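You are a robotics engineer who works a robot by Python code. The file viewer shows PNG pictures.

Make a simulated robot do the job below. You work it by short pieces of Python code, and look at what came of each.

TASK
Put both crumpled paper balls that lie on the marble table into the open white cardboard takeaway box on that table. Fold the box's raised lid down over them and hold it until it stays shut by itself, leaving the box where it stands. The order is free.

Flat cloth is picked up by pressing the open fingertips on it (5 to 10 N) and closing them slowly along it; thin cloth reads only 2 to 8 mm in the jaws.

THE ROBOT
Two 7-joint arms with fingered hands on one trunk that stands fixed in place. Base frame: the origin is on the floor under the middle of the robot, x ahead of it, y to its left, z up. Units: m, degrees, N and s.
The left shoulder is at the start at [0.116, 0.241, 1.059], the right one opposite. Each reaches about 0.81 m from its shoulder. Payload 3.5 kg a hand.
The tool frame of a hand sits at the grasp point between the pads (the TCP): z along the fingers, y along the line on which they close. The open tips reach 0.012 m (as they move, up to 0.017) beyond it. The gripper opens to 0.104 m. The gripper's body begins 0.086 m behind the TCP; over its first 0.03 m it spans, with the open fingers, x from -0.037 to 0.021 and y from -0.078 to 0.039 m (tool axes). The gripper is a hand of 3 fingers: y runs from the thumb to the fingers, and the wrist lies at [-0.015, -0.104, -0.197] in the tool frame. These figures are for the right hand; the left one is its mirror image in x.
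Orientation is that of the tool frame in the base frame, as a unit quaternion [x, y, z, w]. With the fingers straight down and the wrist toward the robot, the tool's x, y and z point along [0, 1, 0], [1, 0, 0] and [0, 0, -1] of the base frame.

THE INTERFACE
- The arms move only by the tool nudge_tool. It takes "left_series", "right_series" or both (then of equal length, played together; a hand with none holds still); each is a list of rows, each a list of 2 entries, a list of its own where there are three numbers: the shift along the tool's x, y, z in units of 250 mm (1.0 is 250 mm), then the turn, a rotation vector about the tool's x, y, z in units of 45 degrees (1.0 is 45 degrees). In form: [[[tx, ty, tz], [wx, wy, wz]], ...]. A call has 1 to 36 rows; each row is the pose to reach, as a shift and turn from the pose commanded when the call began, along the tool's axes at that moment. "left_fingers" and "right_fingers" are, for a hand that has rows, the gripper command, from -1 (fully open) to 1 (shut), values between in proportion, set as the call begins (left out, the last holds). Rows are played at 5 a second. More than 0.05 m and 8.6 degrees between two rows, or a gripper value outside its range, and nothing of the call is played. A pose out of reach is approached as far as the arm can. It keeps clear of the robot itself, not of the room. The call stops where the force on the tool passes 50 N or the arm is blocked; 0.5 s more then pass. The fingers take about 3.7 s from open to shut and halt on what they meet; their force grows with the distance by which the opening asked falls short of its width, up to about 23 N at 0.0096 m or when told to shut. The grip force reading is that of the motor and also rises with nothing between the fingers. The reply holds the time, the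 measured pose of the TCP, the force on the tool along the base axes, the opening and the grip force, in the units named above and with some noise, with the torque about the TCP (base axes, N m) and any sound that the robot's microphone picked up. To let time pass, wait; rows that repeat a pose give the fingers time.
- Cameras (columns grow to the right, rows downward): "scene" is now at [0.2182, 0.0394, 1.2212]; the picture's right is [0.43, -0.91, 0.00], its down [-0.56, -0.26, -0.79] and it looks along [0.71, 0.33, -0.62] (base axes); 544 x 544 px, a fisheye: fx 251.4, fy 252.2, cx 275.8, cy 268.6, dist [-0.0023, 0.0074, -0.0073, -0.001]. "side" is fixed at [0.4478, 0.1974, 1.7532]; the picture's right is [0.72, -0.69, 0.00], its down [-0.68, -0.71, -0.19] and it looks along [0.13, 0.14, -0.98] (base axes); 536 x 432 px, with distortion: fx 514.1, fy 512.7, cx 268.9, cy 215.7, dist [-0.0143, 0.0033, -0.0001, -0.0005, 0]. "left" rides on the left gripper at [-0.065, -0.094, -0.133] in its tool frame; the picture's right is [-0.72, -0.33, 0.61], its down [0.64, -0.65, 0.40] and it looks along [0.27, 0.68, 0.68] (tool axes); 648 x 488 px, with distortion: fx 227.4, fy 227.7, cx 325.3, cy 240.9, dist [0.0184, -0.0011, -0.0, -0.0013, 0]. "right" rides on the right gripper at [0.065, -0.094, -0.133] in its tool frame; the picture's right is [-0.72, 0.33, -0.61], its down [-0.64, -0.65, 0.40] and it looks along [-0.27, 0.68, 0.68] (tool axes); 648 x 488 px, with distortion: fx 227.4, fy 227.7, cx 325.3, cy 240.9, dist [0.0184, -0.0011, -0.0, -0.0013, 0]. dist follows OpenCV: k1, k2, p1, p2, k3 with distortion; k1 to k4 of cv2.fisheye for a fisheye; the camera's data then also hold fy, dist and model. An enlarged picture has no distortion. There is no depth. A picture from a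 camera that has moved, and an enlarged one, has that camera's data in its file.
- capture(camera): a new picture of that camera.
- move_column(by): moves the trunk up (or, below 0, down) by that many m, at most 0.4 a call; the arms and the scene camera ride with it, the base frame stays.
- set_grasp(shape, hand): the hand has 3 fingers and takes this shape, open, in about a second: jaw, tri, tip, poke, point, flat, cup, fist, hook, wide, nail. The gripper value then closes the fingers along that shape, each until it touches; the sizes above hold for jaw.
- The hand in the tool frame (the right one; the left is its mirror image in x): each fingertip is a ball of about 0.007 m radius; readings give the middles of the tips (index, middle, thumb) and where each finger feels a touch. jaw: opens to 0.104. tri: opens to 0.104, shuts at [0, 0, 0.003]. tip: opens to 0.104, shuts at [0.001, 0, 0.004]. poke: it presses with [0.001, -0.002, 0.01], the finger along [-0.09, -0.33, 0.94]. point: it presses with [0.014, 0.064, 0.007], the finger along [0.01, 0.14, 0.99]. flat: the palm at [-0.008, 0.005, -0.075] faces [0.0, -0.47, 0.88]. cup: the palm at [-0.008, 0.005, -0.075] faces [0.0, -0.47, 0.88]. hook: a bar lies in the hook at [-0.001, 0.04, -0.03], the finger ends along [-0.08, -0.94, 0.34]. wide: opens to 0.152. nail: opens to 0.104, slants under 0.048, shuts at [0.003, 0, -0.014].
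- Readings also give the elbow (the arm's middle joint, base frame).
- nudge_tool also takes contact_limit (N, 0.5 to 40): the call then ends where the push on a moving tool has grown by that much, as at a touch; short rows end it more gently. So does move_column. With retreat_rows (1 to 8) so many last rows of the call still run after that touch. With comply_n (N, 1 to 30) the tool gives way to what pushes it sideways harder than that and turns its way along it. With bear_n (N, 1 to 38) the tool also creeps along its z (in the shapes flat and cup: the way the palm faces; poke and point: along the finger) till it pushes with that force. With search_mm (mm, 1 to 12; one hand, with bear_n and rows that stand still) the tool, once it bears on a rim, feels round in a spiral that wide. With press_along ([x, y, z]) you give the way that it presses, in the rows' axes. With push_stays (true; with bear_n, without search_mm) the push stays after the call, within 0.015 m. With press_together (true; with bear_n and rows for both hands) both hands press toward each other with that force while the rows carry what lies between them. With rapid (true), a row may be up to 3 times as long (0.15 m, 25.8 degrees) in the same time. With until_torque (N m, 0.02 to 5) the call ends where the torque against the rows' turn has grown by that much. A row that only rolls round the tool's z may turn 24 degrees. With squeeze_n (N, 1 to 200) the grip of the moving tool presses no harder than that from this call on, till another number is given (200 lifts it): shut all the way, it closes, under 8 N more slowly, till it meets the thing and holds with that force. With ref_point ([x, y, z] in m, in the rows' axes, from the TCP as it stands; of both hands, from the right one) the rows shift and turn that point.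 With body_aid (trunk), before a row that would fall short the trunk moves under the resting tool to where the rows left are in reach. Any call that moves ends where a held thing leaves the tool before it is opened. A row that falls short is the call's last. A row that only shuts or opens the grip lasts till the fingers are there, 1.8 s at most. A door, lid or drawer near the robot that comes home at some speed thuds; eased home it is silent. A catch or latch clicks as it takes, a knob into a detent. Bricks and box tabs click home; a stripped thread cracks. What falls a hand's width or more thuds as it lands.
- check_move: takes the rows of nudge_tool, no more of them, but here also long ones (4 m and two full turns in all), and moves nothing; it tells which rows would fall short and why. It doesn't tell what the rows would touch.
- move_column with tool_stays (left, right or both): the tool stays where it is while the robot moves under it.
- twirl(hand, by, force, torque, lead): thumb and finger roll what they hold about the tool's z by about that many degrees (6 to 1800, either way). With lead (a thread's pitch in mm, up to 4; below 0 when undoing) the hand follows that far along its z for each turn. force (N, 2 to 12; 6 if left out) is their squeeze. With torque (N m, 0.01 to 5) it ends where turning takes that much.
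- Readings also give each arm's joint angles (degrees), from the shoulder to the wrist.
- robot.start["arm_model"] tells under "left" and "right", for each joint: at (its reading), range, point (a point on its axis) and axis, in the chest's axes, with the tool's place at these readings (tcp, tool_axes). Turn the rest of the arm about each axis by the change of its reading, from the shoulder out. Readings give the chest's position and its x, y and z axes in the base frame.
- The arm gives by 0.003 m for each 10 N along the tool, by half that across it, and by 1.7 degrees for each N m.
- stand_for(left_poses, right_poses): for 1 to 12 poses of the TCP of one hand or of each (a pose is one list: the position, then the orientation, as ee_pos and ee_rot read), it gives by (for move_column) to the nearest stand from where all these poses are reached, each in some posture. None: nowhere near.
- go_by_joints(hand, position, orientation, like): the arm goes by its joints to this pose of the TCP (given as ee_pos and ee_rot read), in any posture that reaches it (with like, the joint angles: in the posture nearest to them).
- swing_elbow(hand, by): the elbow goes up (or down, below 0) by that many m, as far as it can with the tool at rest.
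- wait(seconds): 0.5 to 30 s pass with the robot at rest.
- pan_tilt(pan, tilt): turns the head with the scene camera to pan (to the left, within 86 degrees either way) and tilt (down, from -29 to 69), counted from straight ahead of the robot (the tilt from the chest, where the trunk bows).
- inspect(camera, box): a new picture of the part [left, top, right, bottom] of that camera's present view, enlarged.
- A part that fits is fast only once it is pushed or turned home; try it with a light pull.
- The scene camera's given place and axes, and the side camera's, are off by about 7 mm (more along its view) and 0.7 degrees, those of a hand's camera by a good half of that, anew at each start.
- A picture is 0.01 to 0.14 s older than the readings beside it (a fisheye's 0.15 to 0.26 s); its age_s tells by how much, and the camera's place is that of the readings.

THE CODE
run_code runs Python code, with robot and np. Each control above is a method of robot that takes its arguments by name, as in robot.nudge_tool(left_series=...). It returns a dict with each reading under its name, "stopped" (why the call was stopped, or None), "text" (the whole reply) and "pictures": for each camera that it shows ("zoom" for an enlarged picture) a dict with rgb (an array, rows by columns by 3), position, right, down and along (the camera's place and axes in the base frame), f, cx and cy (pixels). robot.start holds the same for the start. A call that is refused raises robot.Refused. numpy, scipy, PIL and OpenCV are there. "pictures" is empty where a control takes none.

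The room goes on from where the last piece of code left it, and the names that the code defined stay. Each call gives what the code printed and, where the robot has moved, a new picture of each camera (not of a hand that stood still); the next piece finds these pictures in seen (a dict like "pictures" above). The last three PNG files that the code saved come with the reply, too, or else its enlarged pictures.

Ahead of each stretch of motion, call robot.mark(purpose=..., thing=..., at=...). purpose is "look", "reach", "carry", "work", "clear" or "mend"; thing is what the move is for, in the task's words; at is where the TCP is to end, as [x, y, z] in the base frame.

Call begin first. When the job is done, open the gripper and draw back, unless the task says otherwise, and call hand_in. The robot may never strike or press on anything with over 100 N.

Request:
begin()

```text
The code runs in /workdir/runs/start0.
time: 0.0
left_ee_pos: [0.3762, 0.4239, 1.0593]
left_ee_rot: [0.707, 0.707, 0.0, -0.001]
left_force: [0.5, 0.1, 0.1]
left_moment: [-0.02, 0.0, -0.01]
left_finger_gap: 0.1034
left_grip_force: 0.0
left_shape: jaw
left_fingertips: [[-0.006, 0.0582, 0.0033], [0.0112, 0.059, 0.0043], [-0.0004, -0.0589, 0.0016]]
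left_joint angles: [11.8, 81.7, 58.9, 124.5, 94.9, -108.2, 28.9]
left_elbow: [0.1293, 0.5434, 1.0374]
right_ee_pos: [0.4963, 0.0333, 1.0405]
right_ee_rot: [0.707, 0.707, 0.0, 0.0]
right_force: [-0.1, -0.1, -0.2]
right_moment: [0.02, -0.02, -0.04]
right_finger_gap: 0.1036
right_grip_force: 0.1
right_shape: jaw
right_fingertips: [[0.0057, 0.0576, 0.0034], [-0.0108, 0.0582, 0.004], [-0.0001, -0.0587, 0.0019]]
right_joint angles: [131.1, 8.8, -82.3, 99.8, -100.2, 97.7, -90.5]
right_elbow: [0.3866, -0.2598, 1.1913]
trunk travel left (down, up): [-0.158, 0.596]
chest position: [0.0965, 0.0006, 1.0643]
chest axes: [[0.9633, 0.0004, -0.2685], [-0.0004, 1.0, 0.0], [0.2685, 0.0001, 0.9633]]
head pan, tilt: [25.1, 38.3]
at 0 s; pictures: scene, right, left, side
```

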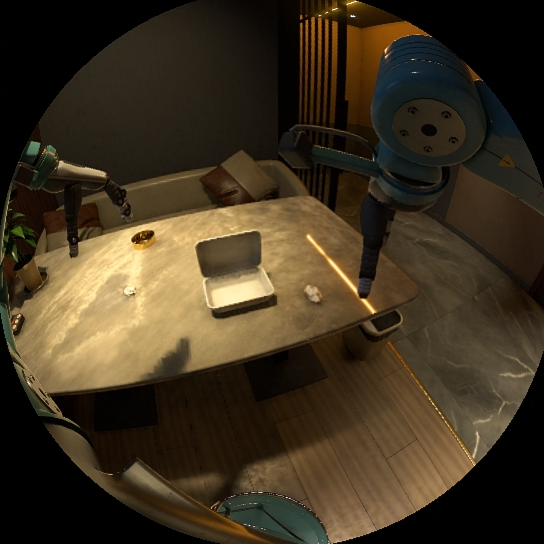

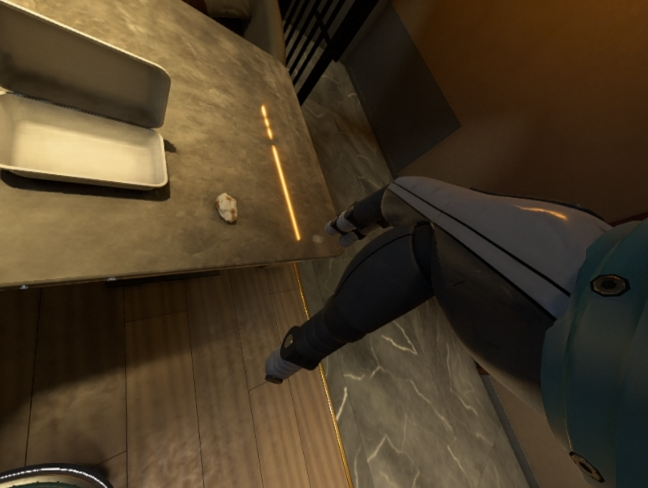

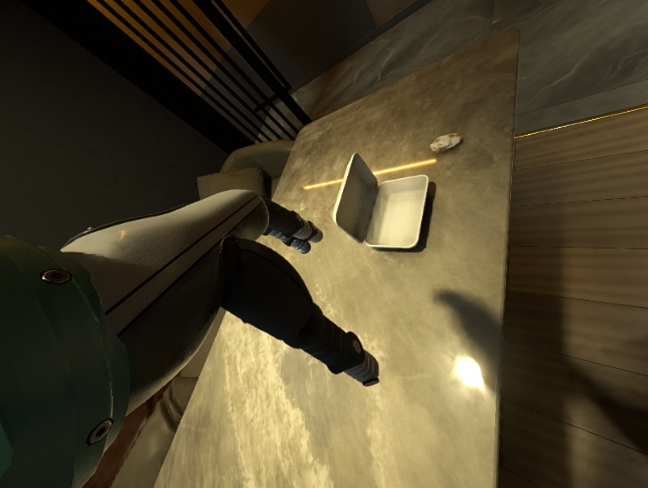

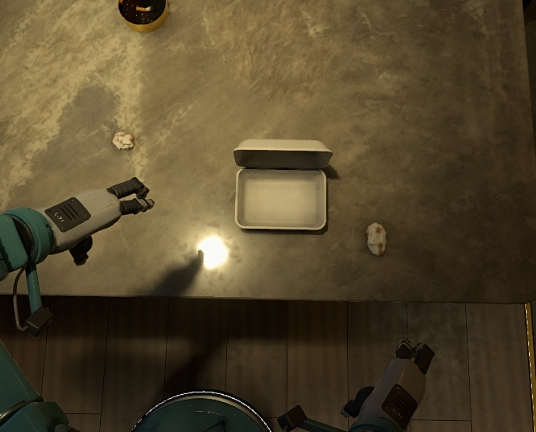

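```python
from PIL import Image
import cv2
S=robot.start
print(S.keys())
for k,v in S['pictures'].items():
    print(k,{a:(b if a!='rgb' else b.shape) for a,b in v.items()})
print(S['arm_model'])
z1=robot.inspect(camera='side',box=[220,120,350,250])
z2=robot.inspect(camera='scene',box=[180,215,295,330])
z3=robot.inspect(camera='left',box=[320,130,480,270])
for z in (z1,z2,z3):
    print({a:(b if a!='rgb' else b.shape) for a,b in z['pictures']['zoom'].items()})
```

```text
dict_keys(['stopped', 'text', 'time', 'left_ee_pos', 'left_ee_rot', 'left_force', 'left_moment', 'left_finger_gap', 'left_grip_force', 'left_shape', 'left_fingertips', 'left_joint angles', 'left_elbow', 'right_ee_pos', 'right_ee_rot', 'right_force', 'right_moment', 'right_finger_gap', 'right_grip_force', 'right_shape', 'right_fingertips', 'right_joint angles', 'right_elbow', 'trunk travel left (down, up)', 'chest position', 'chest axes', 'head pan, tilt', 'pictures', 'arm_model'])
scene {'position': array([0.2182, 0.0394, 1.2212]), 'right': array([ 0.4253, -0.9051,  0.    ]), 'down': array([-0.5607, -0.2634, -0.785 ]), 'along': array([ 0.7105,  0.3338, -0.6195]), 'f': 251.4, 'cx': 275.8, 'cy': 268.6, 'fy': 252.2, 'dist': array([-0.0023,  0.0074, -0.0073, -0.001 ]), 'model': 'fisheye', 'age_s': 0.227, 'rgb': (544, 544, 3)}
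right {'position': array([0.4004, 0.1001, 1.1716]), 'right': array([ 0.3272, -0.7186,  0.6135]), 'down': array([-0.6533, -0.6412, -0.4026]), 'along': array([ 0.6828, -0.2691, -0.6793]), 'f': 227.4, 'cx': 325.3, 'cy': 240.9, 'fy': 227.7, 'dist': array([ 0.0184, -0.0011, -0.    , -0.0013,  0.    ]), 'model': 'radial', 'age_s': 0.028, 'rgb': (488, 648, 3)}
left {'position': array([0.2812, 0.3608, 1.1929]), 'right': array([-0.3257, -0.7185, -0.6145]), 'down': array([-0.653 ,  0.641 , -0.4035]), 'along': array([ 0.6838,  0.2698, -0.6779]), 'f': 227.4, 'cx': 325.3, 'cy': 240.9, 'fy': 227.7, 'dist': array([ 0.0184, -0.0011, -0.    , -0.0013,  0.    ]), 'model': 'radial', 'age_s': 0.046, 'rgb': (488, 648, 3)}
side {'position': array([0.4478, 0.1974, 1.7532]), 'right': array([ 0.7195, -0.6945,  0.    ]), 'down': array([-0.6819, -0.7065, -0.1892]), 'along': array([ 0.1314,  0.1361, -0.9819]), 'f': 514.1, 'cx': 268.9, 'cy': 215.7, 'fy': 512.7, 'dist': array([-0.0143,  0.0033, -0.0001, -0.0005,  0.    ]), 'model': 'radial', 'age_s': 0.099, 'rgb': (432, 536, 3)}
{'left': {'at': [11.79, 81.66, 58.87, 124.53, 94.93, -108.21, 28.87], 'range': [[-66.0, 170.0], [-23.0, 147.0], [-147.0, 147.0], [2.0, 144.0], [-164.0, 164.0], [-115.0, 115.0], [-172.0, 172.0]], 'point': [[0.02, 0.1735, 0.0], [0.02, 0.2405, 0.0], [0.0227, 0.33, -0.0128], [0.0385, 0.5425, -0.016], [0.0676, 0.5271, 0.0717], [0.1163, 0.4403, 0.2327], [0.16, 0.4403, 0.1993]], 'axis': [[0.0, -1.0, 0.0], [0.9789, 0.0, 0.2043], [-0.0296, -0.9894, 0.1419], [0.9425, -0.075, -0.3258], [-0.2576, 0.4586, -0.8505], [-0.2934, -0.8757, -0.3834], [-0.7941, -0.0001, 0.6078]], 'slides': [False, False, False, False, False, False, False], 'tcp': [0.2699, 0.4252, 0.0707], 'tool_axes': [[-0.0001, 1.0, 0.0001], [0.9633, 0.0, 0.2684], [0.2684, 0.0001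, -0.9633]]}, 'right': {'at': [131.12, 8.8, -82.27, 99.77, -100.23, 97.67, -90.49], 'range': [[-66.0, 170.0], [-23.0, 147.0], [-147.0, 147.0], [2.0, 144.0], [-164.0, 164.0], [-115.0, 115.0], [-172.0, 172.0]], 'point': [[0.02, -0.1735, 0.0], [0.02, -0.2405, 0.0], [0.0874, -0.2544, 0.0588], [0.2453, -0.2585, 0.2018], [0.2575, -0.1698, 0.229], [0.2384, 0.0178, 0.2456], [0.282, 0.0178, 0.2122]], 'axis': [[0.0, -1.0, 0.0], [0.6576, 0.0, -0.7533], [0.7445, -0.1529, 0.6499], [-0.6672, -0.1329, 0.733], [-0.1009, 0.991, 0.0878], [-0.6079, 0.0085, -0.794], [0.794, 0.0, -0.6079]], 'slides': [False, False, False, False, False, False, False], 'tcp': [0.3919, 0.0329, 0.0836], 'tool_axes': [[-0.0001, 1.0, -0.0001], [0.9633, 0.0001, 0.2683], [0.2683, -0.0001, -0.9633]]}}
{'position': array([0.4478, 0.1974, 1.7532]), 'right': array([ 0.7195, -0.6945,  0.    ]), 'down': array([-0.6819, -0.7065, -0.1892]), 'along': array([ 0.1314,  0.1361, -0.9819]), 'f': 1708.7, 'cx': 214.3, 'cy': 319.3, 'age_s': 0.099, 'rgb': (434, 536, 3)}
{'position': array([0.2182, 0.0394, 1.2212]), 'right': array([ 0.4253, -0.9051,  0.    ]), 'down': array([-0.5607, -0.2634, -0.785 ]), 'along': array([ 0.7105,  0.3338, -0.6195]), 'f': 1113.0, 'cx': 456.4, 'cy': 252.4, 'age_s': 0.227, 'rgb': (544, 544, 3)}
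{'position': array([0.2812, 0.3608, 1.1929]), 'right': array([-0.3257, -0.7185, -0.6145]), 'down': array([-0.653 ,  0.641 , -0.4035]), 'along': array([ 0.6838,  0.2698, -0.6779]), 'f': 795.6, 'cx': 64.1, 'cy': 385.7, 'age_s': 0.046, 'rgb': (488, 648, 3)}
at 0 s; pictures: 002_zoom.png, 003_zoom.png, 004_zoom.png
```

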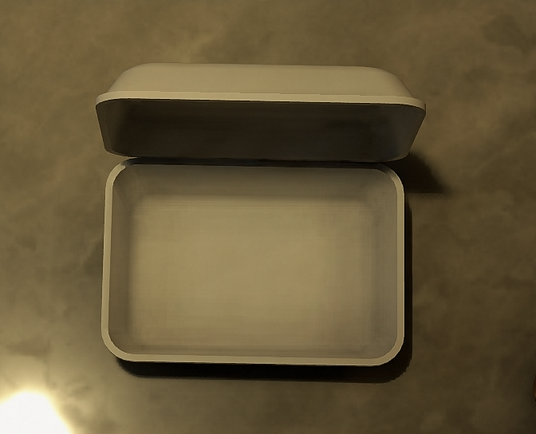

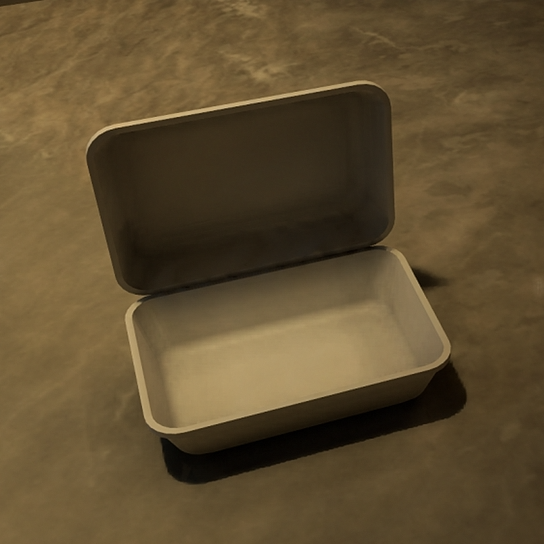

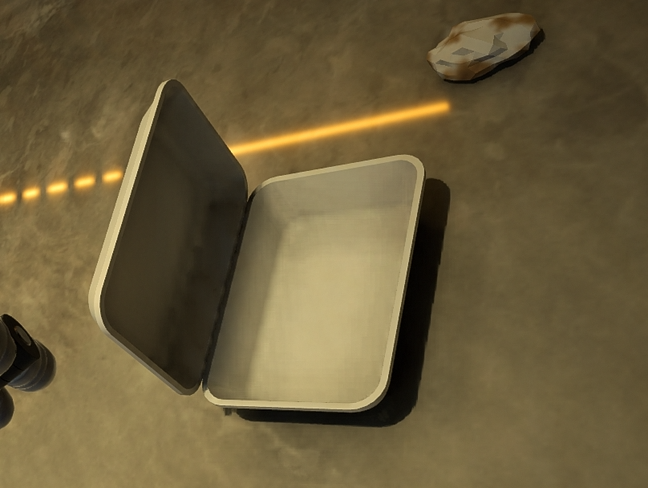

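```python
Z={}
Z['box_side']=z1['pictures']['zoom'];Z['box_scene']=z2['pictures']['zoom'];Z['box_left']=z3['pictures']['zoom']
def insp(name,cam,box):
    Z[name]=robot.inspect(camera=cam,box=box)['pictures']['zoom']
    return Z[name]
insp('box_right','right',[0,0,260,230])
insp('R_side','side',[346,209,406,269])
insp('R_scene','scene',[283,264,343,324])
insp('R_right','right',[197,178,257,238])
insp('R_left','left',[416,113,476,173])
insp('L_side','side',[93,110,153,170])
insp('L_scene','scene',[99,261,159,321])
def mont(names,fn):
    ims=[Z[n]['rgb'] for n in names]
    H=max(i.shape[0] for i in ims)
    ims=[np.pad(i,((0,H-i.shape[0]),(0,0),(0,0))) for i in ims]
    print([i.shape for i in ims])
    Image.fromarray(np.hstack(ims)).save(fn)
mont(['box_right'],'a.png');mont(['R_side','R_scene','R_right'],'b.png');mont(['L_side','L_scene','R_left'],'c.png')
```

```text
[(488, 648, 3)]
[(544, 536, 3), (544, 544, 3), (544, 648, 3)]
[(544, 536, 3), (544, 544, 3), (544, 648, 3)]
at 0 s; pictures: a.png, b.png, c.png
```

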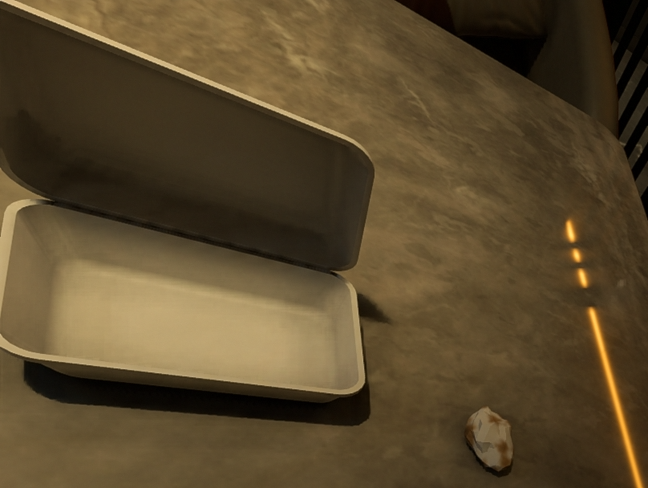

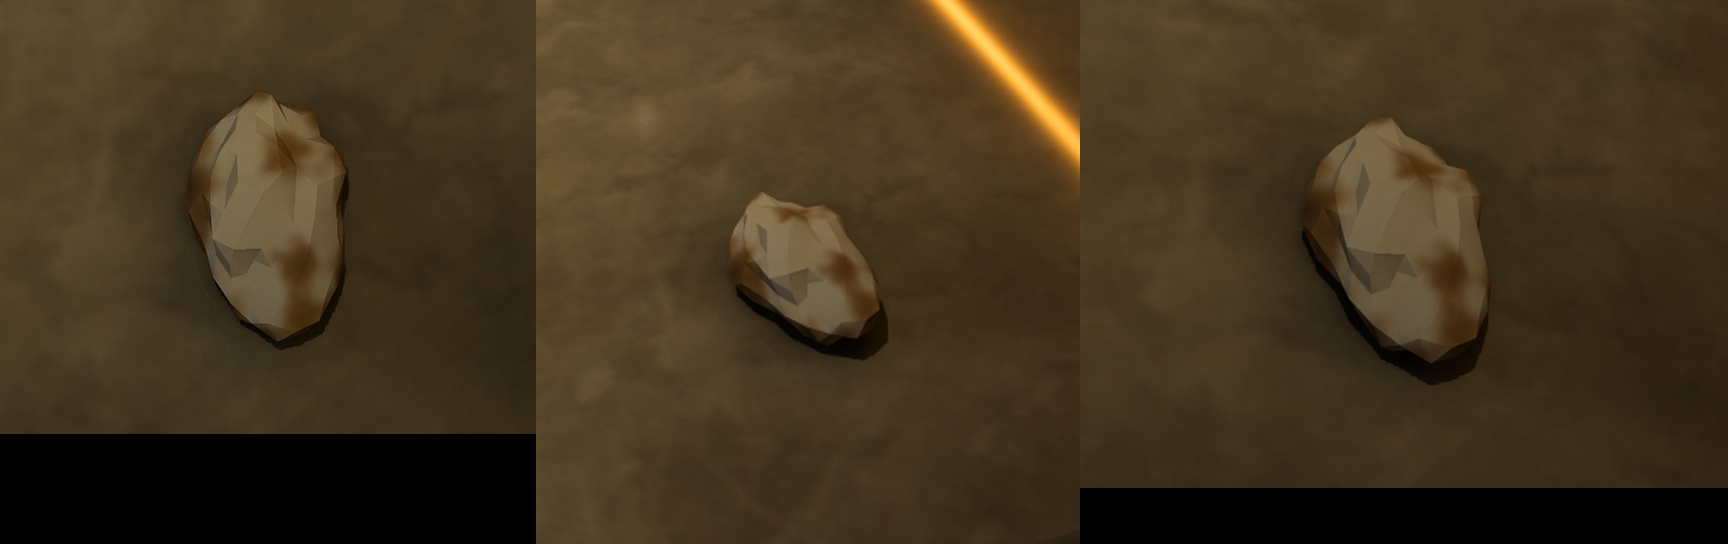

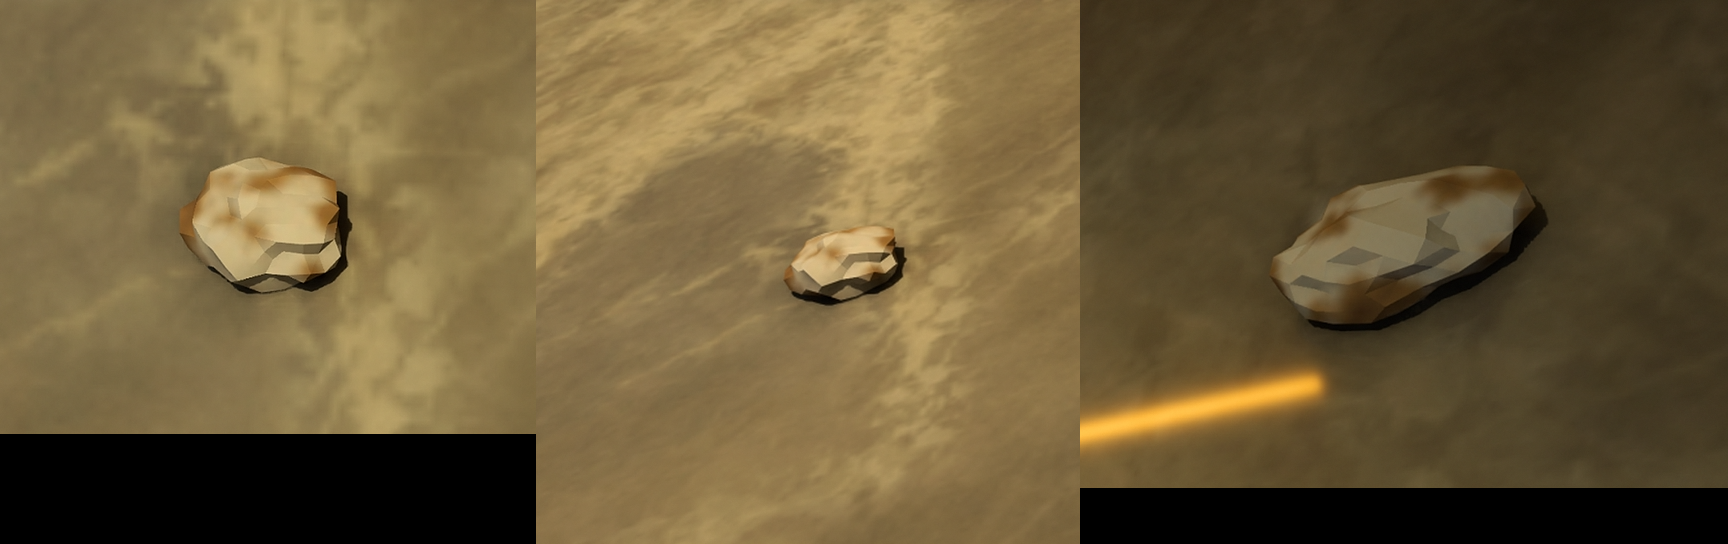

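```python
from scipy.spatial.transform import Rotation as Rot, Slerp
from scipy.optimize import least_squares
np.set_printoptions(precision=4,suppress=True,linewidth=160)
def ray(c,u,v):
    fx=c['f'];fy=c.get('fy',fx)
    K=np.array([[fx,0,c['cx']],[0,fy,c['cy']],[0,0,1.]])
    p=np.array([[[u,v]]],float)
    if c.get('model')=='fisheye': x,y=cv2.fisheye.undistortPoints(p,K,np.array(c['dist']))[0,0]
    elif c.get('model')=='radial': x,y=cv2.undistortPoints(p,K,np.array(c['dist']))[0,0]
    else: x,y=(u-c['cx'])/fx,(v-c['cy'])/fy
    d=x*np.array(c['right'])+y*np.array(c['down'])+np.array(c['along'])
    return np.array(c['position']),d/np.linalg.norm(d)
def proj(c,P):
    P=np.atleast_2d(P)-np.array(c['position'])
    Q=np.stack([P@c['right'],P@c['down'],P@c['along']],1)
    fx=c['f'];fy=c.get('fy',fx)
    K=np.array([[fx,0,c['cx']],[0,fy,c['cy']],[0,0,1.]])
    if c.get('model')=='fisheye': return cv2.fisheye.projectPoints(Q[None],np.zeros(3),np.zeros(3),K,np.array(c['dist']))[0][0]
    if c.get('model')=='radial': return cv2.projectPoints(Q,np.zeros(3),np.zeros(3),K,np.array(c['dist']))[0][:,0]
    return np.stack([Q[:,0]/Q[:,2]*fx+c['cx'],Q[:,1]/Q[:,2]*fy+c['cy']],1)
def tri(obs):
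    A=np.zeros((3,3));b=np.zeros(3);rs=[]
    for c,u,v in obs:
        o,d=ray(Z[c] if isinstance(c,str) else c,u,v);M=np.eye(3)-np.outer(d,d);A+=M;b+=M@o;rs.append((o,M))
    P=np.linalg.solve(A,b)
    return P,np.array([np.linalg.norm(M@(P-o)) for o,M in rs])
def onz(c,u,v,z):
    o,d=ray(Z[c] if isinstance(c,str) else c,u,v);return o+d*(z-o[2])/d[2]
f1=[('R_side',270,263),('R_scene',286,279),('R_right',338,275),('R_left',369,214)]
f2=[('R_side',281,341),('R_scene',306,339),('R_right',351,362),('R_left',456,205)]
f3=[('R_side',236,156),('R_scene',222,222),('R_right',285,165),('R_left',247,259)]
f4=[('L_side',272,243),('L_scene',312,254)]
f5=[('L_side',238,283),('L_scene',286,287)]
for f in (f1,f2,f3,f4,f5): print(tri(f))
for f in (f1,f2,f3): print(tri(f[2:]))
# rim corners (mid of the rounded outer corners)
c_fl=[('box_side',108,355),('box_scene',153,430),('box_left',378,403),('box_right',8,351)]
c_fr=[('box_side',397,358),('box_scene',448,360),('box_left',419,158),('box_right',359,392)]
c_br=[('box_side',398,171),('box_scene',396,248),('box_left',262,183),('box_right',350,281)]
c_bl=[('box_side',113,167),('box_scene',129,305),('box_left',207,400),('box_right',13,203)]
l_tr=[('box_side',421,105),('box_scene',384,88),('box_left',170,80),('box_right',369,152)]
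l_tl=[('box_side',100,101),('box_scene',93,139),('box_left',103,325)]
for f in (c_fl,c_fr,c_br,c_bl,l_tr,l_tl): print(tri(f))
```

```text
(array([0.691 , 0.1485, 0.759 ]), array([0.0014, 0.0042, 0.0053, 0.0006]))
(array([0.6787, 0.1332, 0.7507]), array([0.0032, 0.0034, 0.0046, 0.0014]))
(array([0.7046, 0.1755, 0.7627]), array([0.0016, 0.0046, 0.0053, 0.0015]))
(array([0.4732, 0.6512, 0.7492]), array([0.0006, 0.0006]))
(array([0.4582, 0.6527, 0.7413]), array([0.0002, 0.0002]))
(array([0.6855, 0.1524, 0.7672]), array([0.0011, 0.0011]))
(array([0.6739, 0.1366, 0.7592]), array([0.0007, 0.0007]))
(array([0.699 , 0.1791, 0.771 ]), array([0.0004, 0.0004]))
(array([0.5194, 0.3605, 0.7808]), array([0.0008, 0.0026, 0.0016, 0.0022]))
(array([0.6381, 0.2448, 0.7783]), array([0.0021, 0.0046, 0.002 , 0.0053]))
(array([0.7164, 0.3212, 0.78  ]), array([0.0014, 0.006 , 0.0016, 0.0069]))
(array([0.5958, 0.4397, 0.7811]), array([0.0026, 0.0048, 0.0024, 0.0062]))
(array([0.7181, 0.3253, 0.8966]), array([0.0025, 0.0058, 0.0002, 0.0074]))
(array([0.6024, 0.443 , 0.8901]), array([0.0011, 0.0018, 0.0009]))
at 0 s; pictures: none, as the robot has not moved
```

```python
from PIL import ImageDraw
def tips(r,h):
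    R=Rot.from_quat(r[h+'_ee_rot']);return np.array(r[h+'_ee_pos'])+R.apply(np.array(r[h+'_fingertips']))
def draw(c,P,rad=0.007,col=(255,0,0),gamma=0.6,im=None):
    if im is None: im=Image.fromarray((255*(c['rgb']/255.)**gamma).astype(np.uint8))
    d=ImageDraw.Draw(im)
    for p,(u,v) in zip(np.atleast_2d(P),proj(c,P)):
        r=max(1,rad*c['f']/((p-c['position'])@c['along']));d.ellipse([u-r,v-r,u+r,v+r],outline=col)
    return im
def hcat(ims,fn):
    ims=[np.array(i) for i in ims];H=max(i.shape[0] for i in ims)
    Image.fromarray(np.hstack([np.pad(i,((0,H-i.shape[0]),(0,0),(0,0))) for i in ims])).save(fn)
insp('tl_side','side',[60,165,170,275]);insp('tr_side','side',[335,325,445,430])
insp('tl_scene','scene',[50,170,150,270]);insp('tr_scene','scene',[325,230,405,310])
insp('tl_left','left',[240,190,420,400]);insp('tr_right','right',[240,190,420,400])
TL=tips(S,'left');TR=tips(S,'right')
hcat([draw(Z['tl_side'],TL),draw(Z['tr_side'],TR)],'a.png')
hcat([draw(Z['tl_scene'],TL),draw(Z['tr_scene'],TR)],'b.png')
hcat([draw(Z['tl_left'],TL),draw(Z['tr_right'],TR)],'c.png')
```

```text
at 0 s; pictures: a.png, b.png, c.png
```

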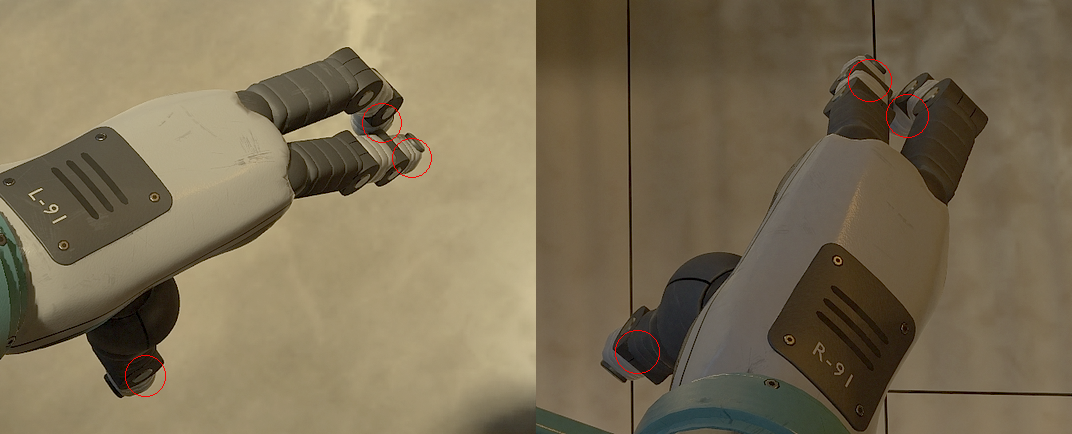

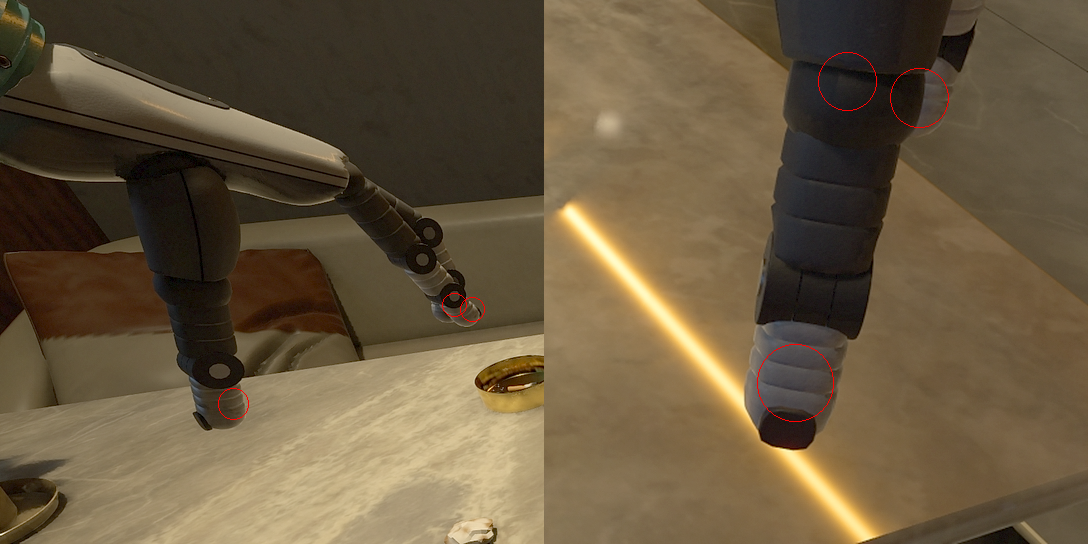

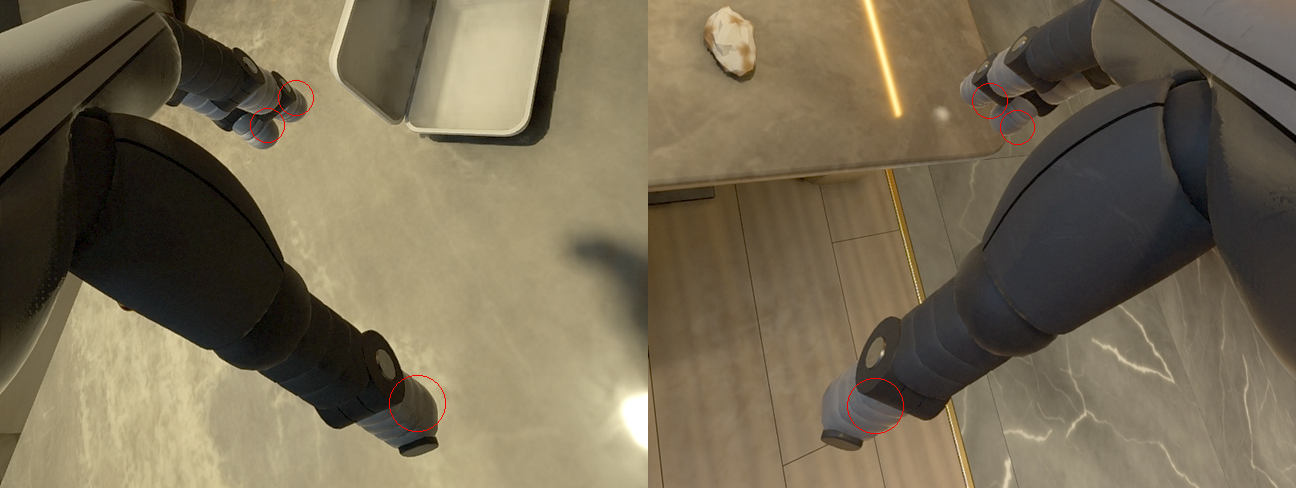

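```python
cams=['side','scene','left','right']
def camname(n): return n.split('_')[-1]
def corr(c,x):
    # x: 3 shift + 3 rot, in the camera's own axes
    B=np.stack([c['right'],c['down'],c['along']],1)
    B2=B@Rot.from_rotvec(x[3:]).as_matrix()
    d=dict(c);d['position']=np.array(c['position'])+B@x[:3];d['right'],d['down'],d['along']=B2.T
    return d
feats=[(f1,0.0006),(f2,0.0006),(f3,0.0008),(f4,0.0008),(f5,0.0008)]+[(f,0.002) for f in (c_fl,c_fr,c_br,c_bl,l_tr,l_tl)]
ctrl=[('tl_side',TL[0],405,157),('tl_side',TL[1],372,121),('tl_side',TL[2],136,377),
      ('tr_side',TR[0],858-536,78),('tr_side',TR[1],900-536,115),('tr_side',TR[2],623-536,355),
      ('tl_scene',TL[0],466,314),('tl_scene',TL[1],445,309),('tl_scene',TL[2],222,406),
      ('tr_scene',TR[2],792-544,388),('tr_scene',TR[1],915-544,100),
      ('tl_left',TL[0],291,103),('tl_left',TL[1],261,132),('tl_left',TL[2],408,411),
      ('tr_right',TR[0],981-648,95),('tr_right',TR[1],1012-648,120),('tr_right',TR[2],855-648,402)]
def bundle(feats,ctrl):
    P0=np.array([tri(f)[0] for f,s in feats])
    def res(x):
        X={k:x[6*i:6*i+6] for i,k in enumerate(cams)};P=x[24:].reshape(-1,3);r=[]
        for k in cams:
            s=1 if k in('side','scene') else 0.55
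            r+=list(X[k]/(s*np.array([.004,.004,.006,.007,.007,.007])))
        C={}
        def e(n,p,u,v,s):
            if n not in C: C[n]=corr(Z[n],X[camname(n)])
            c=C[n];return list((proj(c,p)[0]-[u,v])*((p-c['position'])@c['along'])/c['f']/s)
        for (f,s),p in zip(feats,P):
            for n,u,v in f: r+=e(n,p,u,v,s)
        for n,p,u,v in ctrl: r+=e(n,p,u,v,0.0015)
        return np.array(r)
    o=least_squares(res,np.r_[np.zeros(24),P0.ravel()],x_scale=0.005,loss='soft_l1')
    cov=np.linalg.inv(o.jac.T@o.jac)
    return {k:o.x[6*i:6*i+6] for i,k in enumerate(cams)},o.x[24:].reshape(-1,3),np.sqrt(np.diag(cov))[24:].reshape(-1,3),o
X,P,sd,o=bundle(feats,ctrl)
print(X);print(np.c_[P,sd]);print(o.cost,np.abs(o.fun).max())
def CZ(n): return corr(Z[n],X[camname(n)])
# table corner / bottom of box
print(tri([(CZ('box_scene'),418,398),(CZ('box_right'),335,401)]),tri([(CZ('box_scene'),190,453),(CZ('box_right'),68,374)]))
def ori(yaw,pitch=0,roll=0):
    # yaw: heading of tool y ; pitch>0 leans the fingers forward (toward +y) ; roll about tool y
    R0=Rot.from_matrix(np.array([[0,1,0],[1,0,0],[0,0,-1.]]).T)
    return Rot.from_euler('z',yaw,degrees=True)*R0*Rot.from_euler('x',-pitch,degrees=True)*Rot.from_euler('y',roll,degrees=True)
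def sf(h,p,R):
    r=robot.stand_for(**{h+'_poses':[list(map(float,p))+list(map(float,R.as_quat()))]});return r['text']
for y in (-44,0,20,46): print('L ball',y,sf('left',[.47,.66,.75],ori(y)))
for y in (-44,-20,0): print('R ball by left',y,sf('left',[.70,.155,.75],ori(y)))
for y in (-44,-20,0,46): print('R ball by right',y,sf('right',[.70,.155,.75],ori(y)))
for y in (-44,0,46): print('box by left',y,sf('left',[.62,.34,.77],ori(y)))
for y,p in ((0,0),(46,0),(46,30),(70,40)): print('box by right',y,p,sf('right',[.62,.30,.77],ori(y,p)))
```

```text
{'side': array([ 0.0021,  0.0006,  0.0013,  0.0006,  0.0014, -0.0007]), 'scene': array([ 0.0031, -0.0004,  0.003 ,  0.0036, -0.0022,  0.0011]), 'left': array([ 0.0018, -0.0019, -0.0004,  0.0007,  0.0006, -0.0003]), 'right': array([ 0.0028,  0.0012,  0.0052, -0.0089,  0.0047,  0.0022])}
[[0.6931 0.1449 0.7587 0.0023 0.001  0.0034]
 [0.6813 0.1288 0.7501 0.0024 0.0011 0.0035]
 [0.707  0.1718 0.762  0.0024 0.0011 0.0034]
 [0.4755 0.6461 0.7543 0.0017 0.0031 0.0039]
 [0.4605 0.6475 0.7465 0.0017 0.0031 0.0039]
 [0.5239 0.3575 0.777  0.0023 0.0019 0.0042]
 [0.641  0.2412 0.7771 0.0026 0.0014 0.004 ]
 [0.7198 0.3178 0.7782 0.0033 0.0019 0.0042]
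 [0.5999 0.4373 0.7785 0.0026 0.0024 0.0041]
 [0.7218 0.3221 0.8946 0.0028 0.0016 0.0032]
 [0.6039 0.4402 0.8912 0.0026 0.0023 0.0042]]
24.6243428475071 6.955189364621211
(array([0.6512, 0.2662, 0.7244]), array([0.0011, 0.0011])) (array([0.545, 0.358, 0.738]), array([0.0011, 0.0011]))
L ball -44 by: None
L ball 0 by: -0.1
L ball 20 by: -0.1
L ball 46 by: 0.0
R ball by left -44 by: -0.1
R ball by left -20 by: -0.1
R ball by left 0 by: -0.1
R ball by right -44 by: None
R ball by right -20 by: None
R ball by right 0 by: None
R ball by right 46 by: None
box by left -44 by: -0.1
box by left 0 by: 0.0
box by left 46 by: 0.0
box by right 0 0 by: None
box by right 46 0 by: None
box by right 46 30 by: -0.1
box by right 70 40 by: -0.1
at 0 s; pictures: scene, side
```

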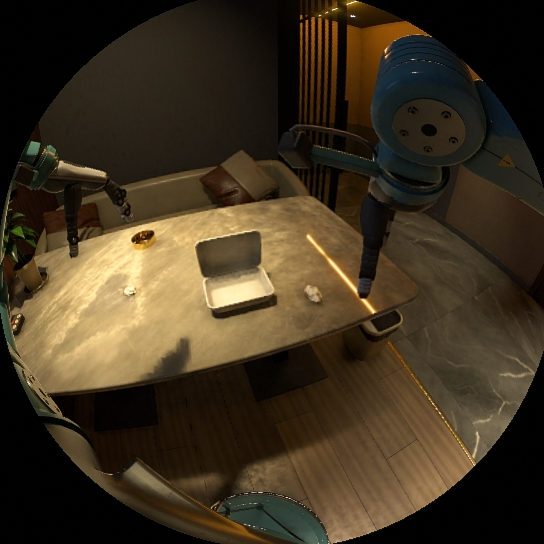

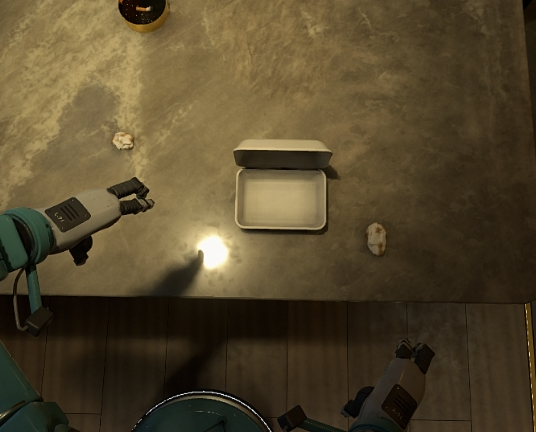

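```python
def rect(c,cx,cy,z,half,res):
    n=int(2*half/res);a=(np.arange(n)-n/2)*res
    Yg,Xg=np.meshgrid(cy-a,cx-a)
    uv=proj(c,np.stack([Xg.ravel(),Yg.ravel(),np.full(n*n,z)],1)).reshape(n,n,2).astype(np.float32)
    return cv2.remap(c['rgb'],uv[...,0],uv[...,1],cv2.INTER_LINEAR)
def hp(im):
    g=np.log(im.astype(np.float32).mean(2)+5);return cv2.GaussianBlur(g,(0,0),1.5)-cv2.GaussianBlur(g,(0,0),9)
pts=[(.47,.72),(.55,.62),(.40,.62),(.55,.53),(.62,.70),(.76,.08),(.80,.20),(.66,.08),(.85,.28),(.48,.46),(.58,.18),(.35,.8)]
tf=[]
for i,(x,y) in enumerate(pts):
    ims={}
    for k in cams:
        c=S['pictures'][k]
        if (np.array([x,y,.735])-c['position'])@c['along']<0.1: continue
        uv=proj(c,[[x+a,y+b,.735] for a in(-.06,.06) for b in(-.06,.06)])
        lo,hi=uv.min(0),uv.max(0);H,W=c['rgb'].shape[:2]
        if lo.min()<0 or hi[0]>W or hi[1]>H: continue
        n=f't{i}_{k}';insp(n,k,[int(lo[0]),int(lo[1]),int(hi[0]),int(hi[1])]);ims[k]=hp(rect(CZ(n),x,y,.735,.05,.0005))
    f=[(f't{i}_side',*proj(CZ(f't{i}_side'),[x,y,.735])[0])];s=''
    for k in ims:
        if k=='side':continue
        m=cv2.matchTemplate(ims[k],ims['side'][40:160,40:160],cv2.TM_CCOEFF_NORMED);_,mx,_,(u,v)=cv2.minMaxLoc(m)
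        s+=f' {k} {mx:.2f} {(40-v)*.5},{(40-u)*.5};'
        if mx>0.5: f.append((f't{i}_{k}',*proj(CZ(f't{i}_{k}'),[x+(40-v)*.0005,y+(40-u)*.0005,.735])[0]))
    print((x,y),s)
    if len(f)>1: tf.append((f,0.0006))
feats2=feats[:5]+[(f,0.004) for f,s in feats[5:]]+tf
X,P,sd,o=bundle(feats2,ctrl)
print(X);print(np.c_[P,sd]);print(o.cost,np.abs(o.fun).max())
```

```text
(0.47, 0.72)  scene 0.75 -0.5,0.0; left 0.22 -18.5,7.0;
(0.55, 0.62)  scene 0.98 0.0,1.0; left 0.26 1.0,20.0;
(0.4, 0.62)  scene 0.19 1.0,19.0; left 0.34 -10.5,-1.0;
(0.55, 0.53)  scene 0.89 1.0,1.0; left 0.90 5.0,0.0;
(0.62, 0.7)  scene 0.96 -0.5,1.0; left 0.17 19.5,-11.0;
(0.76, 0.08)  scene 0.41 4.5,2.0; left 0.94 4.0,-2.5; right 0.94 2.5,1.0;
(0.8, 0.2)  scene 0.95 4.0,2.0; left 0.96 5.0,-2.0; right 0.96 2.5,1.5;
(0.66, 0.08)  scene 0.93 4.5,0.5; left 0.92 3.5,-2.0; right 0.92 2.0,0.5;
(0.85, 0.28)  scene 0.98 3.5,2.5; left 0.27 -8.5,7.0; right 0.92 2.5,2.0;
(0.48, 0.46)  scene 0.61 1.0,1.0; left 0.58 4.0,0.0;
(0.58, 0.18)  scene 0.91 3.5,1.0; left 0.92 3.5,-1.0; right 0.92 1.5,1.5;
Traceback (most recent call last):
  File "code6", line 20, in <module>
    f=[(f't{i}_side',*proj(CZ(f't{i}_side'),[x,y,.735])[0])];s=''
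                           ~~^^^^^^^^^^^^^^
  File "code5", line 37, in CZ
    def CZ(n): return corr(Z[n],X[camname(n)])
                           ~^^^
KeyError: 't11_side'
at 0 s; pictures: 073_zoom.png, 074_zoom.png, 075_zoom.png
```

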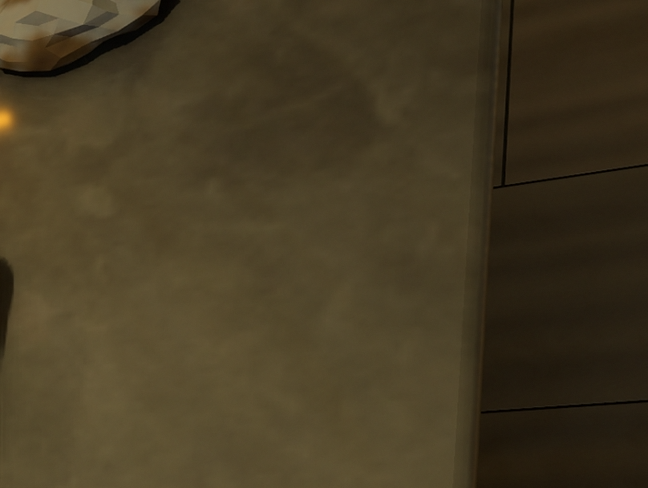

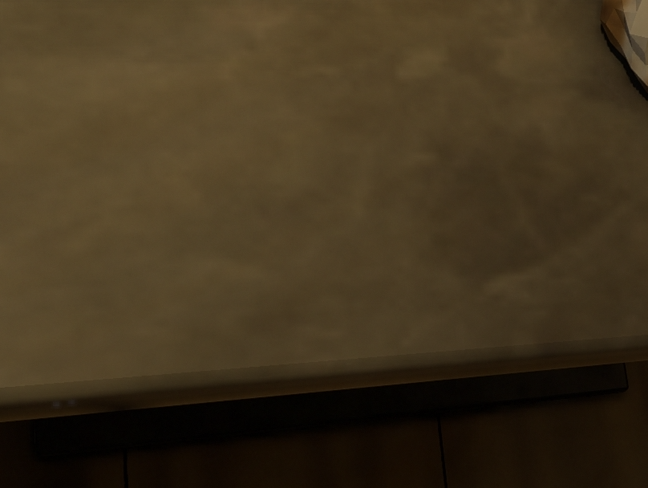

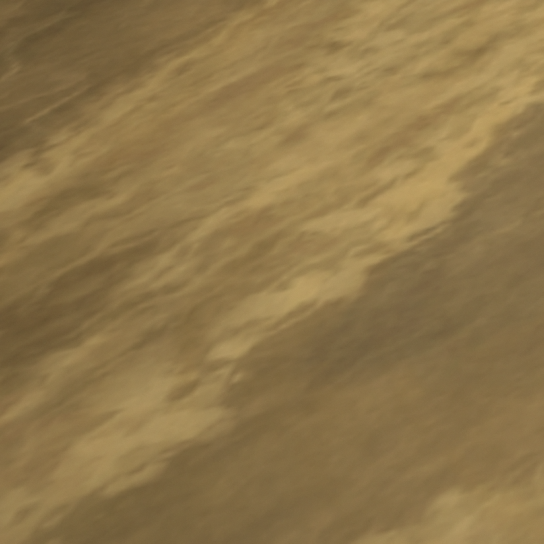

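```python
feats2=feats[:5]+[(f,0.004) for f,s in feats[5:]]+tf
X,P,sd,o=bundle(feats2,ctrl)
print(X);print(np.c_[P,sd]);print(o.cost,np.abs(o.fun).max())
zt=np.median(P[11:,2]);print('table',zt)
Lout=[(180,207),(208,170),(256,157),(306,168),(336,181),(341,252),(325,275),(270,291),(238,284),(195,255),(180,233)]
Rout=[(264,92),(315,113),(345,156),(343,270),(322,320),(281,341),(240,318),(213,275),(187,198),(208,134)]
for n,out in(('L_side',Lout),('R_side',Rout)):
    Q=np.array([onz(CZ(n),u,v,zt+0.012) for u,v in out])
    M=cv2.moments((Q[:,:2]*1000).astype(np.float32));print(n,'centroid',M['m10']/M['m00'],M['m01']/M['m00'])
    print([(a,round(1000*np.ptp(Q[:,:2]@[np.cos(np.radians(a)),np.sin(np.radians(a))]))) for a in range(-60,91,10)])
```

```text
{'side': array([ 0.0006,  0.0011,  0.0015,  0.0014,  0.0035, -0.0012]), 'scene': array([0.0019, 0.0004, 0.0028, 0.0056, 0.0005, 0.0045]), 'left': array([ 0.0016, -0.0022, -0.0016, -0.002 ,  0.0018, -0.0038]), 'right': array([ 0.0022,  0.0015,  0.0047, -0.0077,  0.0081,  0.0015])}
[[0.694  0.1445 0.7584 0.002  0.001  0.0029]
 [0.6823 0.1282 0.7497 0.002  0.001  0.003 ]
 [0.7079 0.1715 0.7616 0.0021 0.001  0.0029]
 [0.4763 0.644  0.7573 0.0016 0.0026 0.0033]
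 [0.4614 0.6455 0.7496 0.0015 0.0026 0.0034]
 [0.5244 0.3573 0.7765 0.0031 0.0031 0.0063]
 [0.6416 0.241  0.7768 0.004  0.0022 0.006 ]
 [0.7209 0.3178 0.7775 0.0048 0.0028 0.0059]
 [0.6004 0.4372 0.778  0.0036 0.0037 0.0059]
 [0.7225 0.3223 0.8946 0.0044 0.0026 0.0046]
 [0.6044 0.4402 0.8912 0.0044 0.0039 0.0067]
 [0.4708 0.7177 0.7382 0.0016 0.003  0.0035]
 [0.5503 0.6181 0.7386 0.0017 0.0025 0.0034]
 [0.5505 0.5281 0.7392 0.0016 0.0019 0.0031]
 [0.62   0.6979 0.7385 0.0022 0.003  0.0038]
 [0.7594 0.0804 0.7401 0.0024 0.0012 0.0034]
 [0.7993 0.1999 0.7397 0.0025 0.0011 0.0033]
 [0.6601 0.0801 0.7397 0.0019 0.0011 0.003 ]
 [0.8491 0.2796 0.7396 0.0029 0.0014 0.0036]
 [0.4806 0.4586 0.7391 0.0013 0.0015 0.0028]
 [0.5803 0.18   0.7396 0.0015 0.0009 0.0027]]
22.83529654141707 7.813189668954801
table 0.7394192356723477
L_side centroid 478.2532931394108 653.196618611884
[(-60, 48), (-50, 47), (-40, 45), (-30, 46), (-20, 46), (-10, 45), (0, 43), (10, 41), (20, 39), (30, 38), (40, 39), (50, 40), (60, 40), (70, 43), (80, 45), (90, 47)]
R_side centroid 706.1186280286697 153.47096834600472
[(-60, 46), (-50, 44), (-40, 44), (-30, 45), (-20, 47), (-10, 50), (0, 56), (10, 59), (20, 62), (30, 65), (40, 68), (50, 69), (60, 67), (70, 63), (80, 60), (90, 57)]
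at 0 s; pictures: none, as the robot has not moved
```

```python
def rrect(a,b,r,n=12,m=30):
    pts=[]
    cs=[(a-r,b-r),(-(a-r),b-r),(-(a-r),-(b-r)),(a-r,-(b-r))]
    for i,(x,y) in enumerate(cs):
        t=np.linspace(i*np.pi/2,(i+1)*np.pi/2,n);pts+=list(np.c_[x+r*np.cos(t),y+r*np.sin(t)])
    return np.array(pts+[pts[0]])
def boxframe(p):
    yaw=p[3];n=np.array([np.cos(yaw),np.sin(yaw),0]);u=np.array([np.sin(yaw),-np.cos(yaw),0]);return np.array(p[:3]),u,n
UP=np.array([0,0,1.])
def curves(p):
    C,u,n=boxframe(p);a,b,r,th,dl,ins=p[4:10]
    q=rrect(a,b,r);rim=C+q[:,:1]*u+q[:,1:]*n
    H=C+(b+0.001)*n;e=-np.cos(th)*n+np.sin(th)*UP;w=np.sin(th)*n+np.cos(th)*UP
    lid=H+q[:,:1]*u+(b+0.001-q[:,1:])*e
    q2=rrect(a-ins,b-ins,r*.8);top=H+q2[:,:1]*u+(b+0.001-q2[:,1:])*e+dl*w
    return dict(rim=rim,lid=lid,top=top)
def dpoly(uv,pt):
    A=uv[:-1];D=uv[1:]-A;t=np.clip(((pt-A)*D).sum(1)/((D*D).sum(1)+1e-12),0,1);return np.linalg.norm(A+t[:,None]*D-pt,axis=1).min()
E={'box_side':dict(rim=[(102,320),(106,190),(140,360),(370,365),(404,330),(404,195),(108,352),(398,356)],lid=[(130,97),(390,103),(96,108),(426,112)],top=[(160,63),(360,66),(128,70),(390,73)]),
   'box_scene':dict(rim=[(126,325),(144,415),(180,433),(425,371),(448,342),(406,260)],lid=[(120,127),(355,85),(87,160),(116,275),(391,110),(394,220)]),
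   'box_left':dict(rim=[(230,407),(350,411),(388,380),(423,180),(390,156),(280,176)],lid=[(100,295),(162,90),(185,87),(243,168),(112,337),(175,389)]),
   'box_right':dict(rim=[(40,360),(330,397),(364,370),(357,300),(3,220)],lid=[(30,12),(345,141),(374,175),(358,255)])}
def res(p):
    cv=curves(p);r=[]
    for n,d in E.items():
        c=CZ(n)
        for k,pl in d.items():
            uv=proj(c,cv[k]);r+=[dpoly(uv,np.array(q,float)) for q in pl]
    return r
fit=least_squares(res,[.622,.338,.778,np.radians(45),.088,.06,.018,np.radians(92),.025,.018],x_scale=[.01]*3+[.1,.01,.01,.01,.1,.01,.01])
bp=fit.x;print(bp,np.degrees(bp[[3,7]]),np.abs(fit.fun).max())
def over(c,p):
    im=Image.fromarray((255*(c['rgb']/255.)**.6).astype(np.uint8));d=ImageDraw.Draw(im)
    for (k,v),col in zip(curves(p).items(),('red','cyan','lime')): d.line([tuple(x) for x in proj(c,v)],fill=col)
    return im
hcat([over(CZ(n),bp) for n in('box_side','box_scene')],'a.png');hcat([over(CZ(n),bp) for n in('box_left','box_right')],'b.png')
C,u,n=boxframe(bp)
for px in ((140,207),(362,208),(135,335),(365,340)):
    q=onz(CZ('box_side'),*px,zt+.003)-C;print(q@u,q@n)
def pose(p,R): return list(map(float,p))+list(map(float,R.as_quat()))
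print(robot.stand_for(left_poses=[pose([.478,.653,.758],ori(30)),pose([.706,.1535,.758],ori(-42)),pose([.706,.1535,.83],ori(-42)),pose(C-.035*u,ori(10)),pose(C+.03*u,ori(-40)),pose(C+.06*n+.15*UP,ori(45)),pose(C-.09*n+.03*UP,ori(45))])['text'])
```

```text
[0.6221 0.3392 0.7772 0.7837 0.0879 0.0605 0.0162 1.5428 0.0245 0.0168] [44.9038 88.3936] 3.3326281039914694
-0.06875945178545168 0.040400605396439436
0.06652464131827501 0.04258541893289353
-0.06952846111873671 -0.03893460272718933
0.06860260255888238 -0.039154606808727725
by: -0.1
at 0 s; pictures: scene, side, a.png, b.png
```

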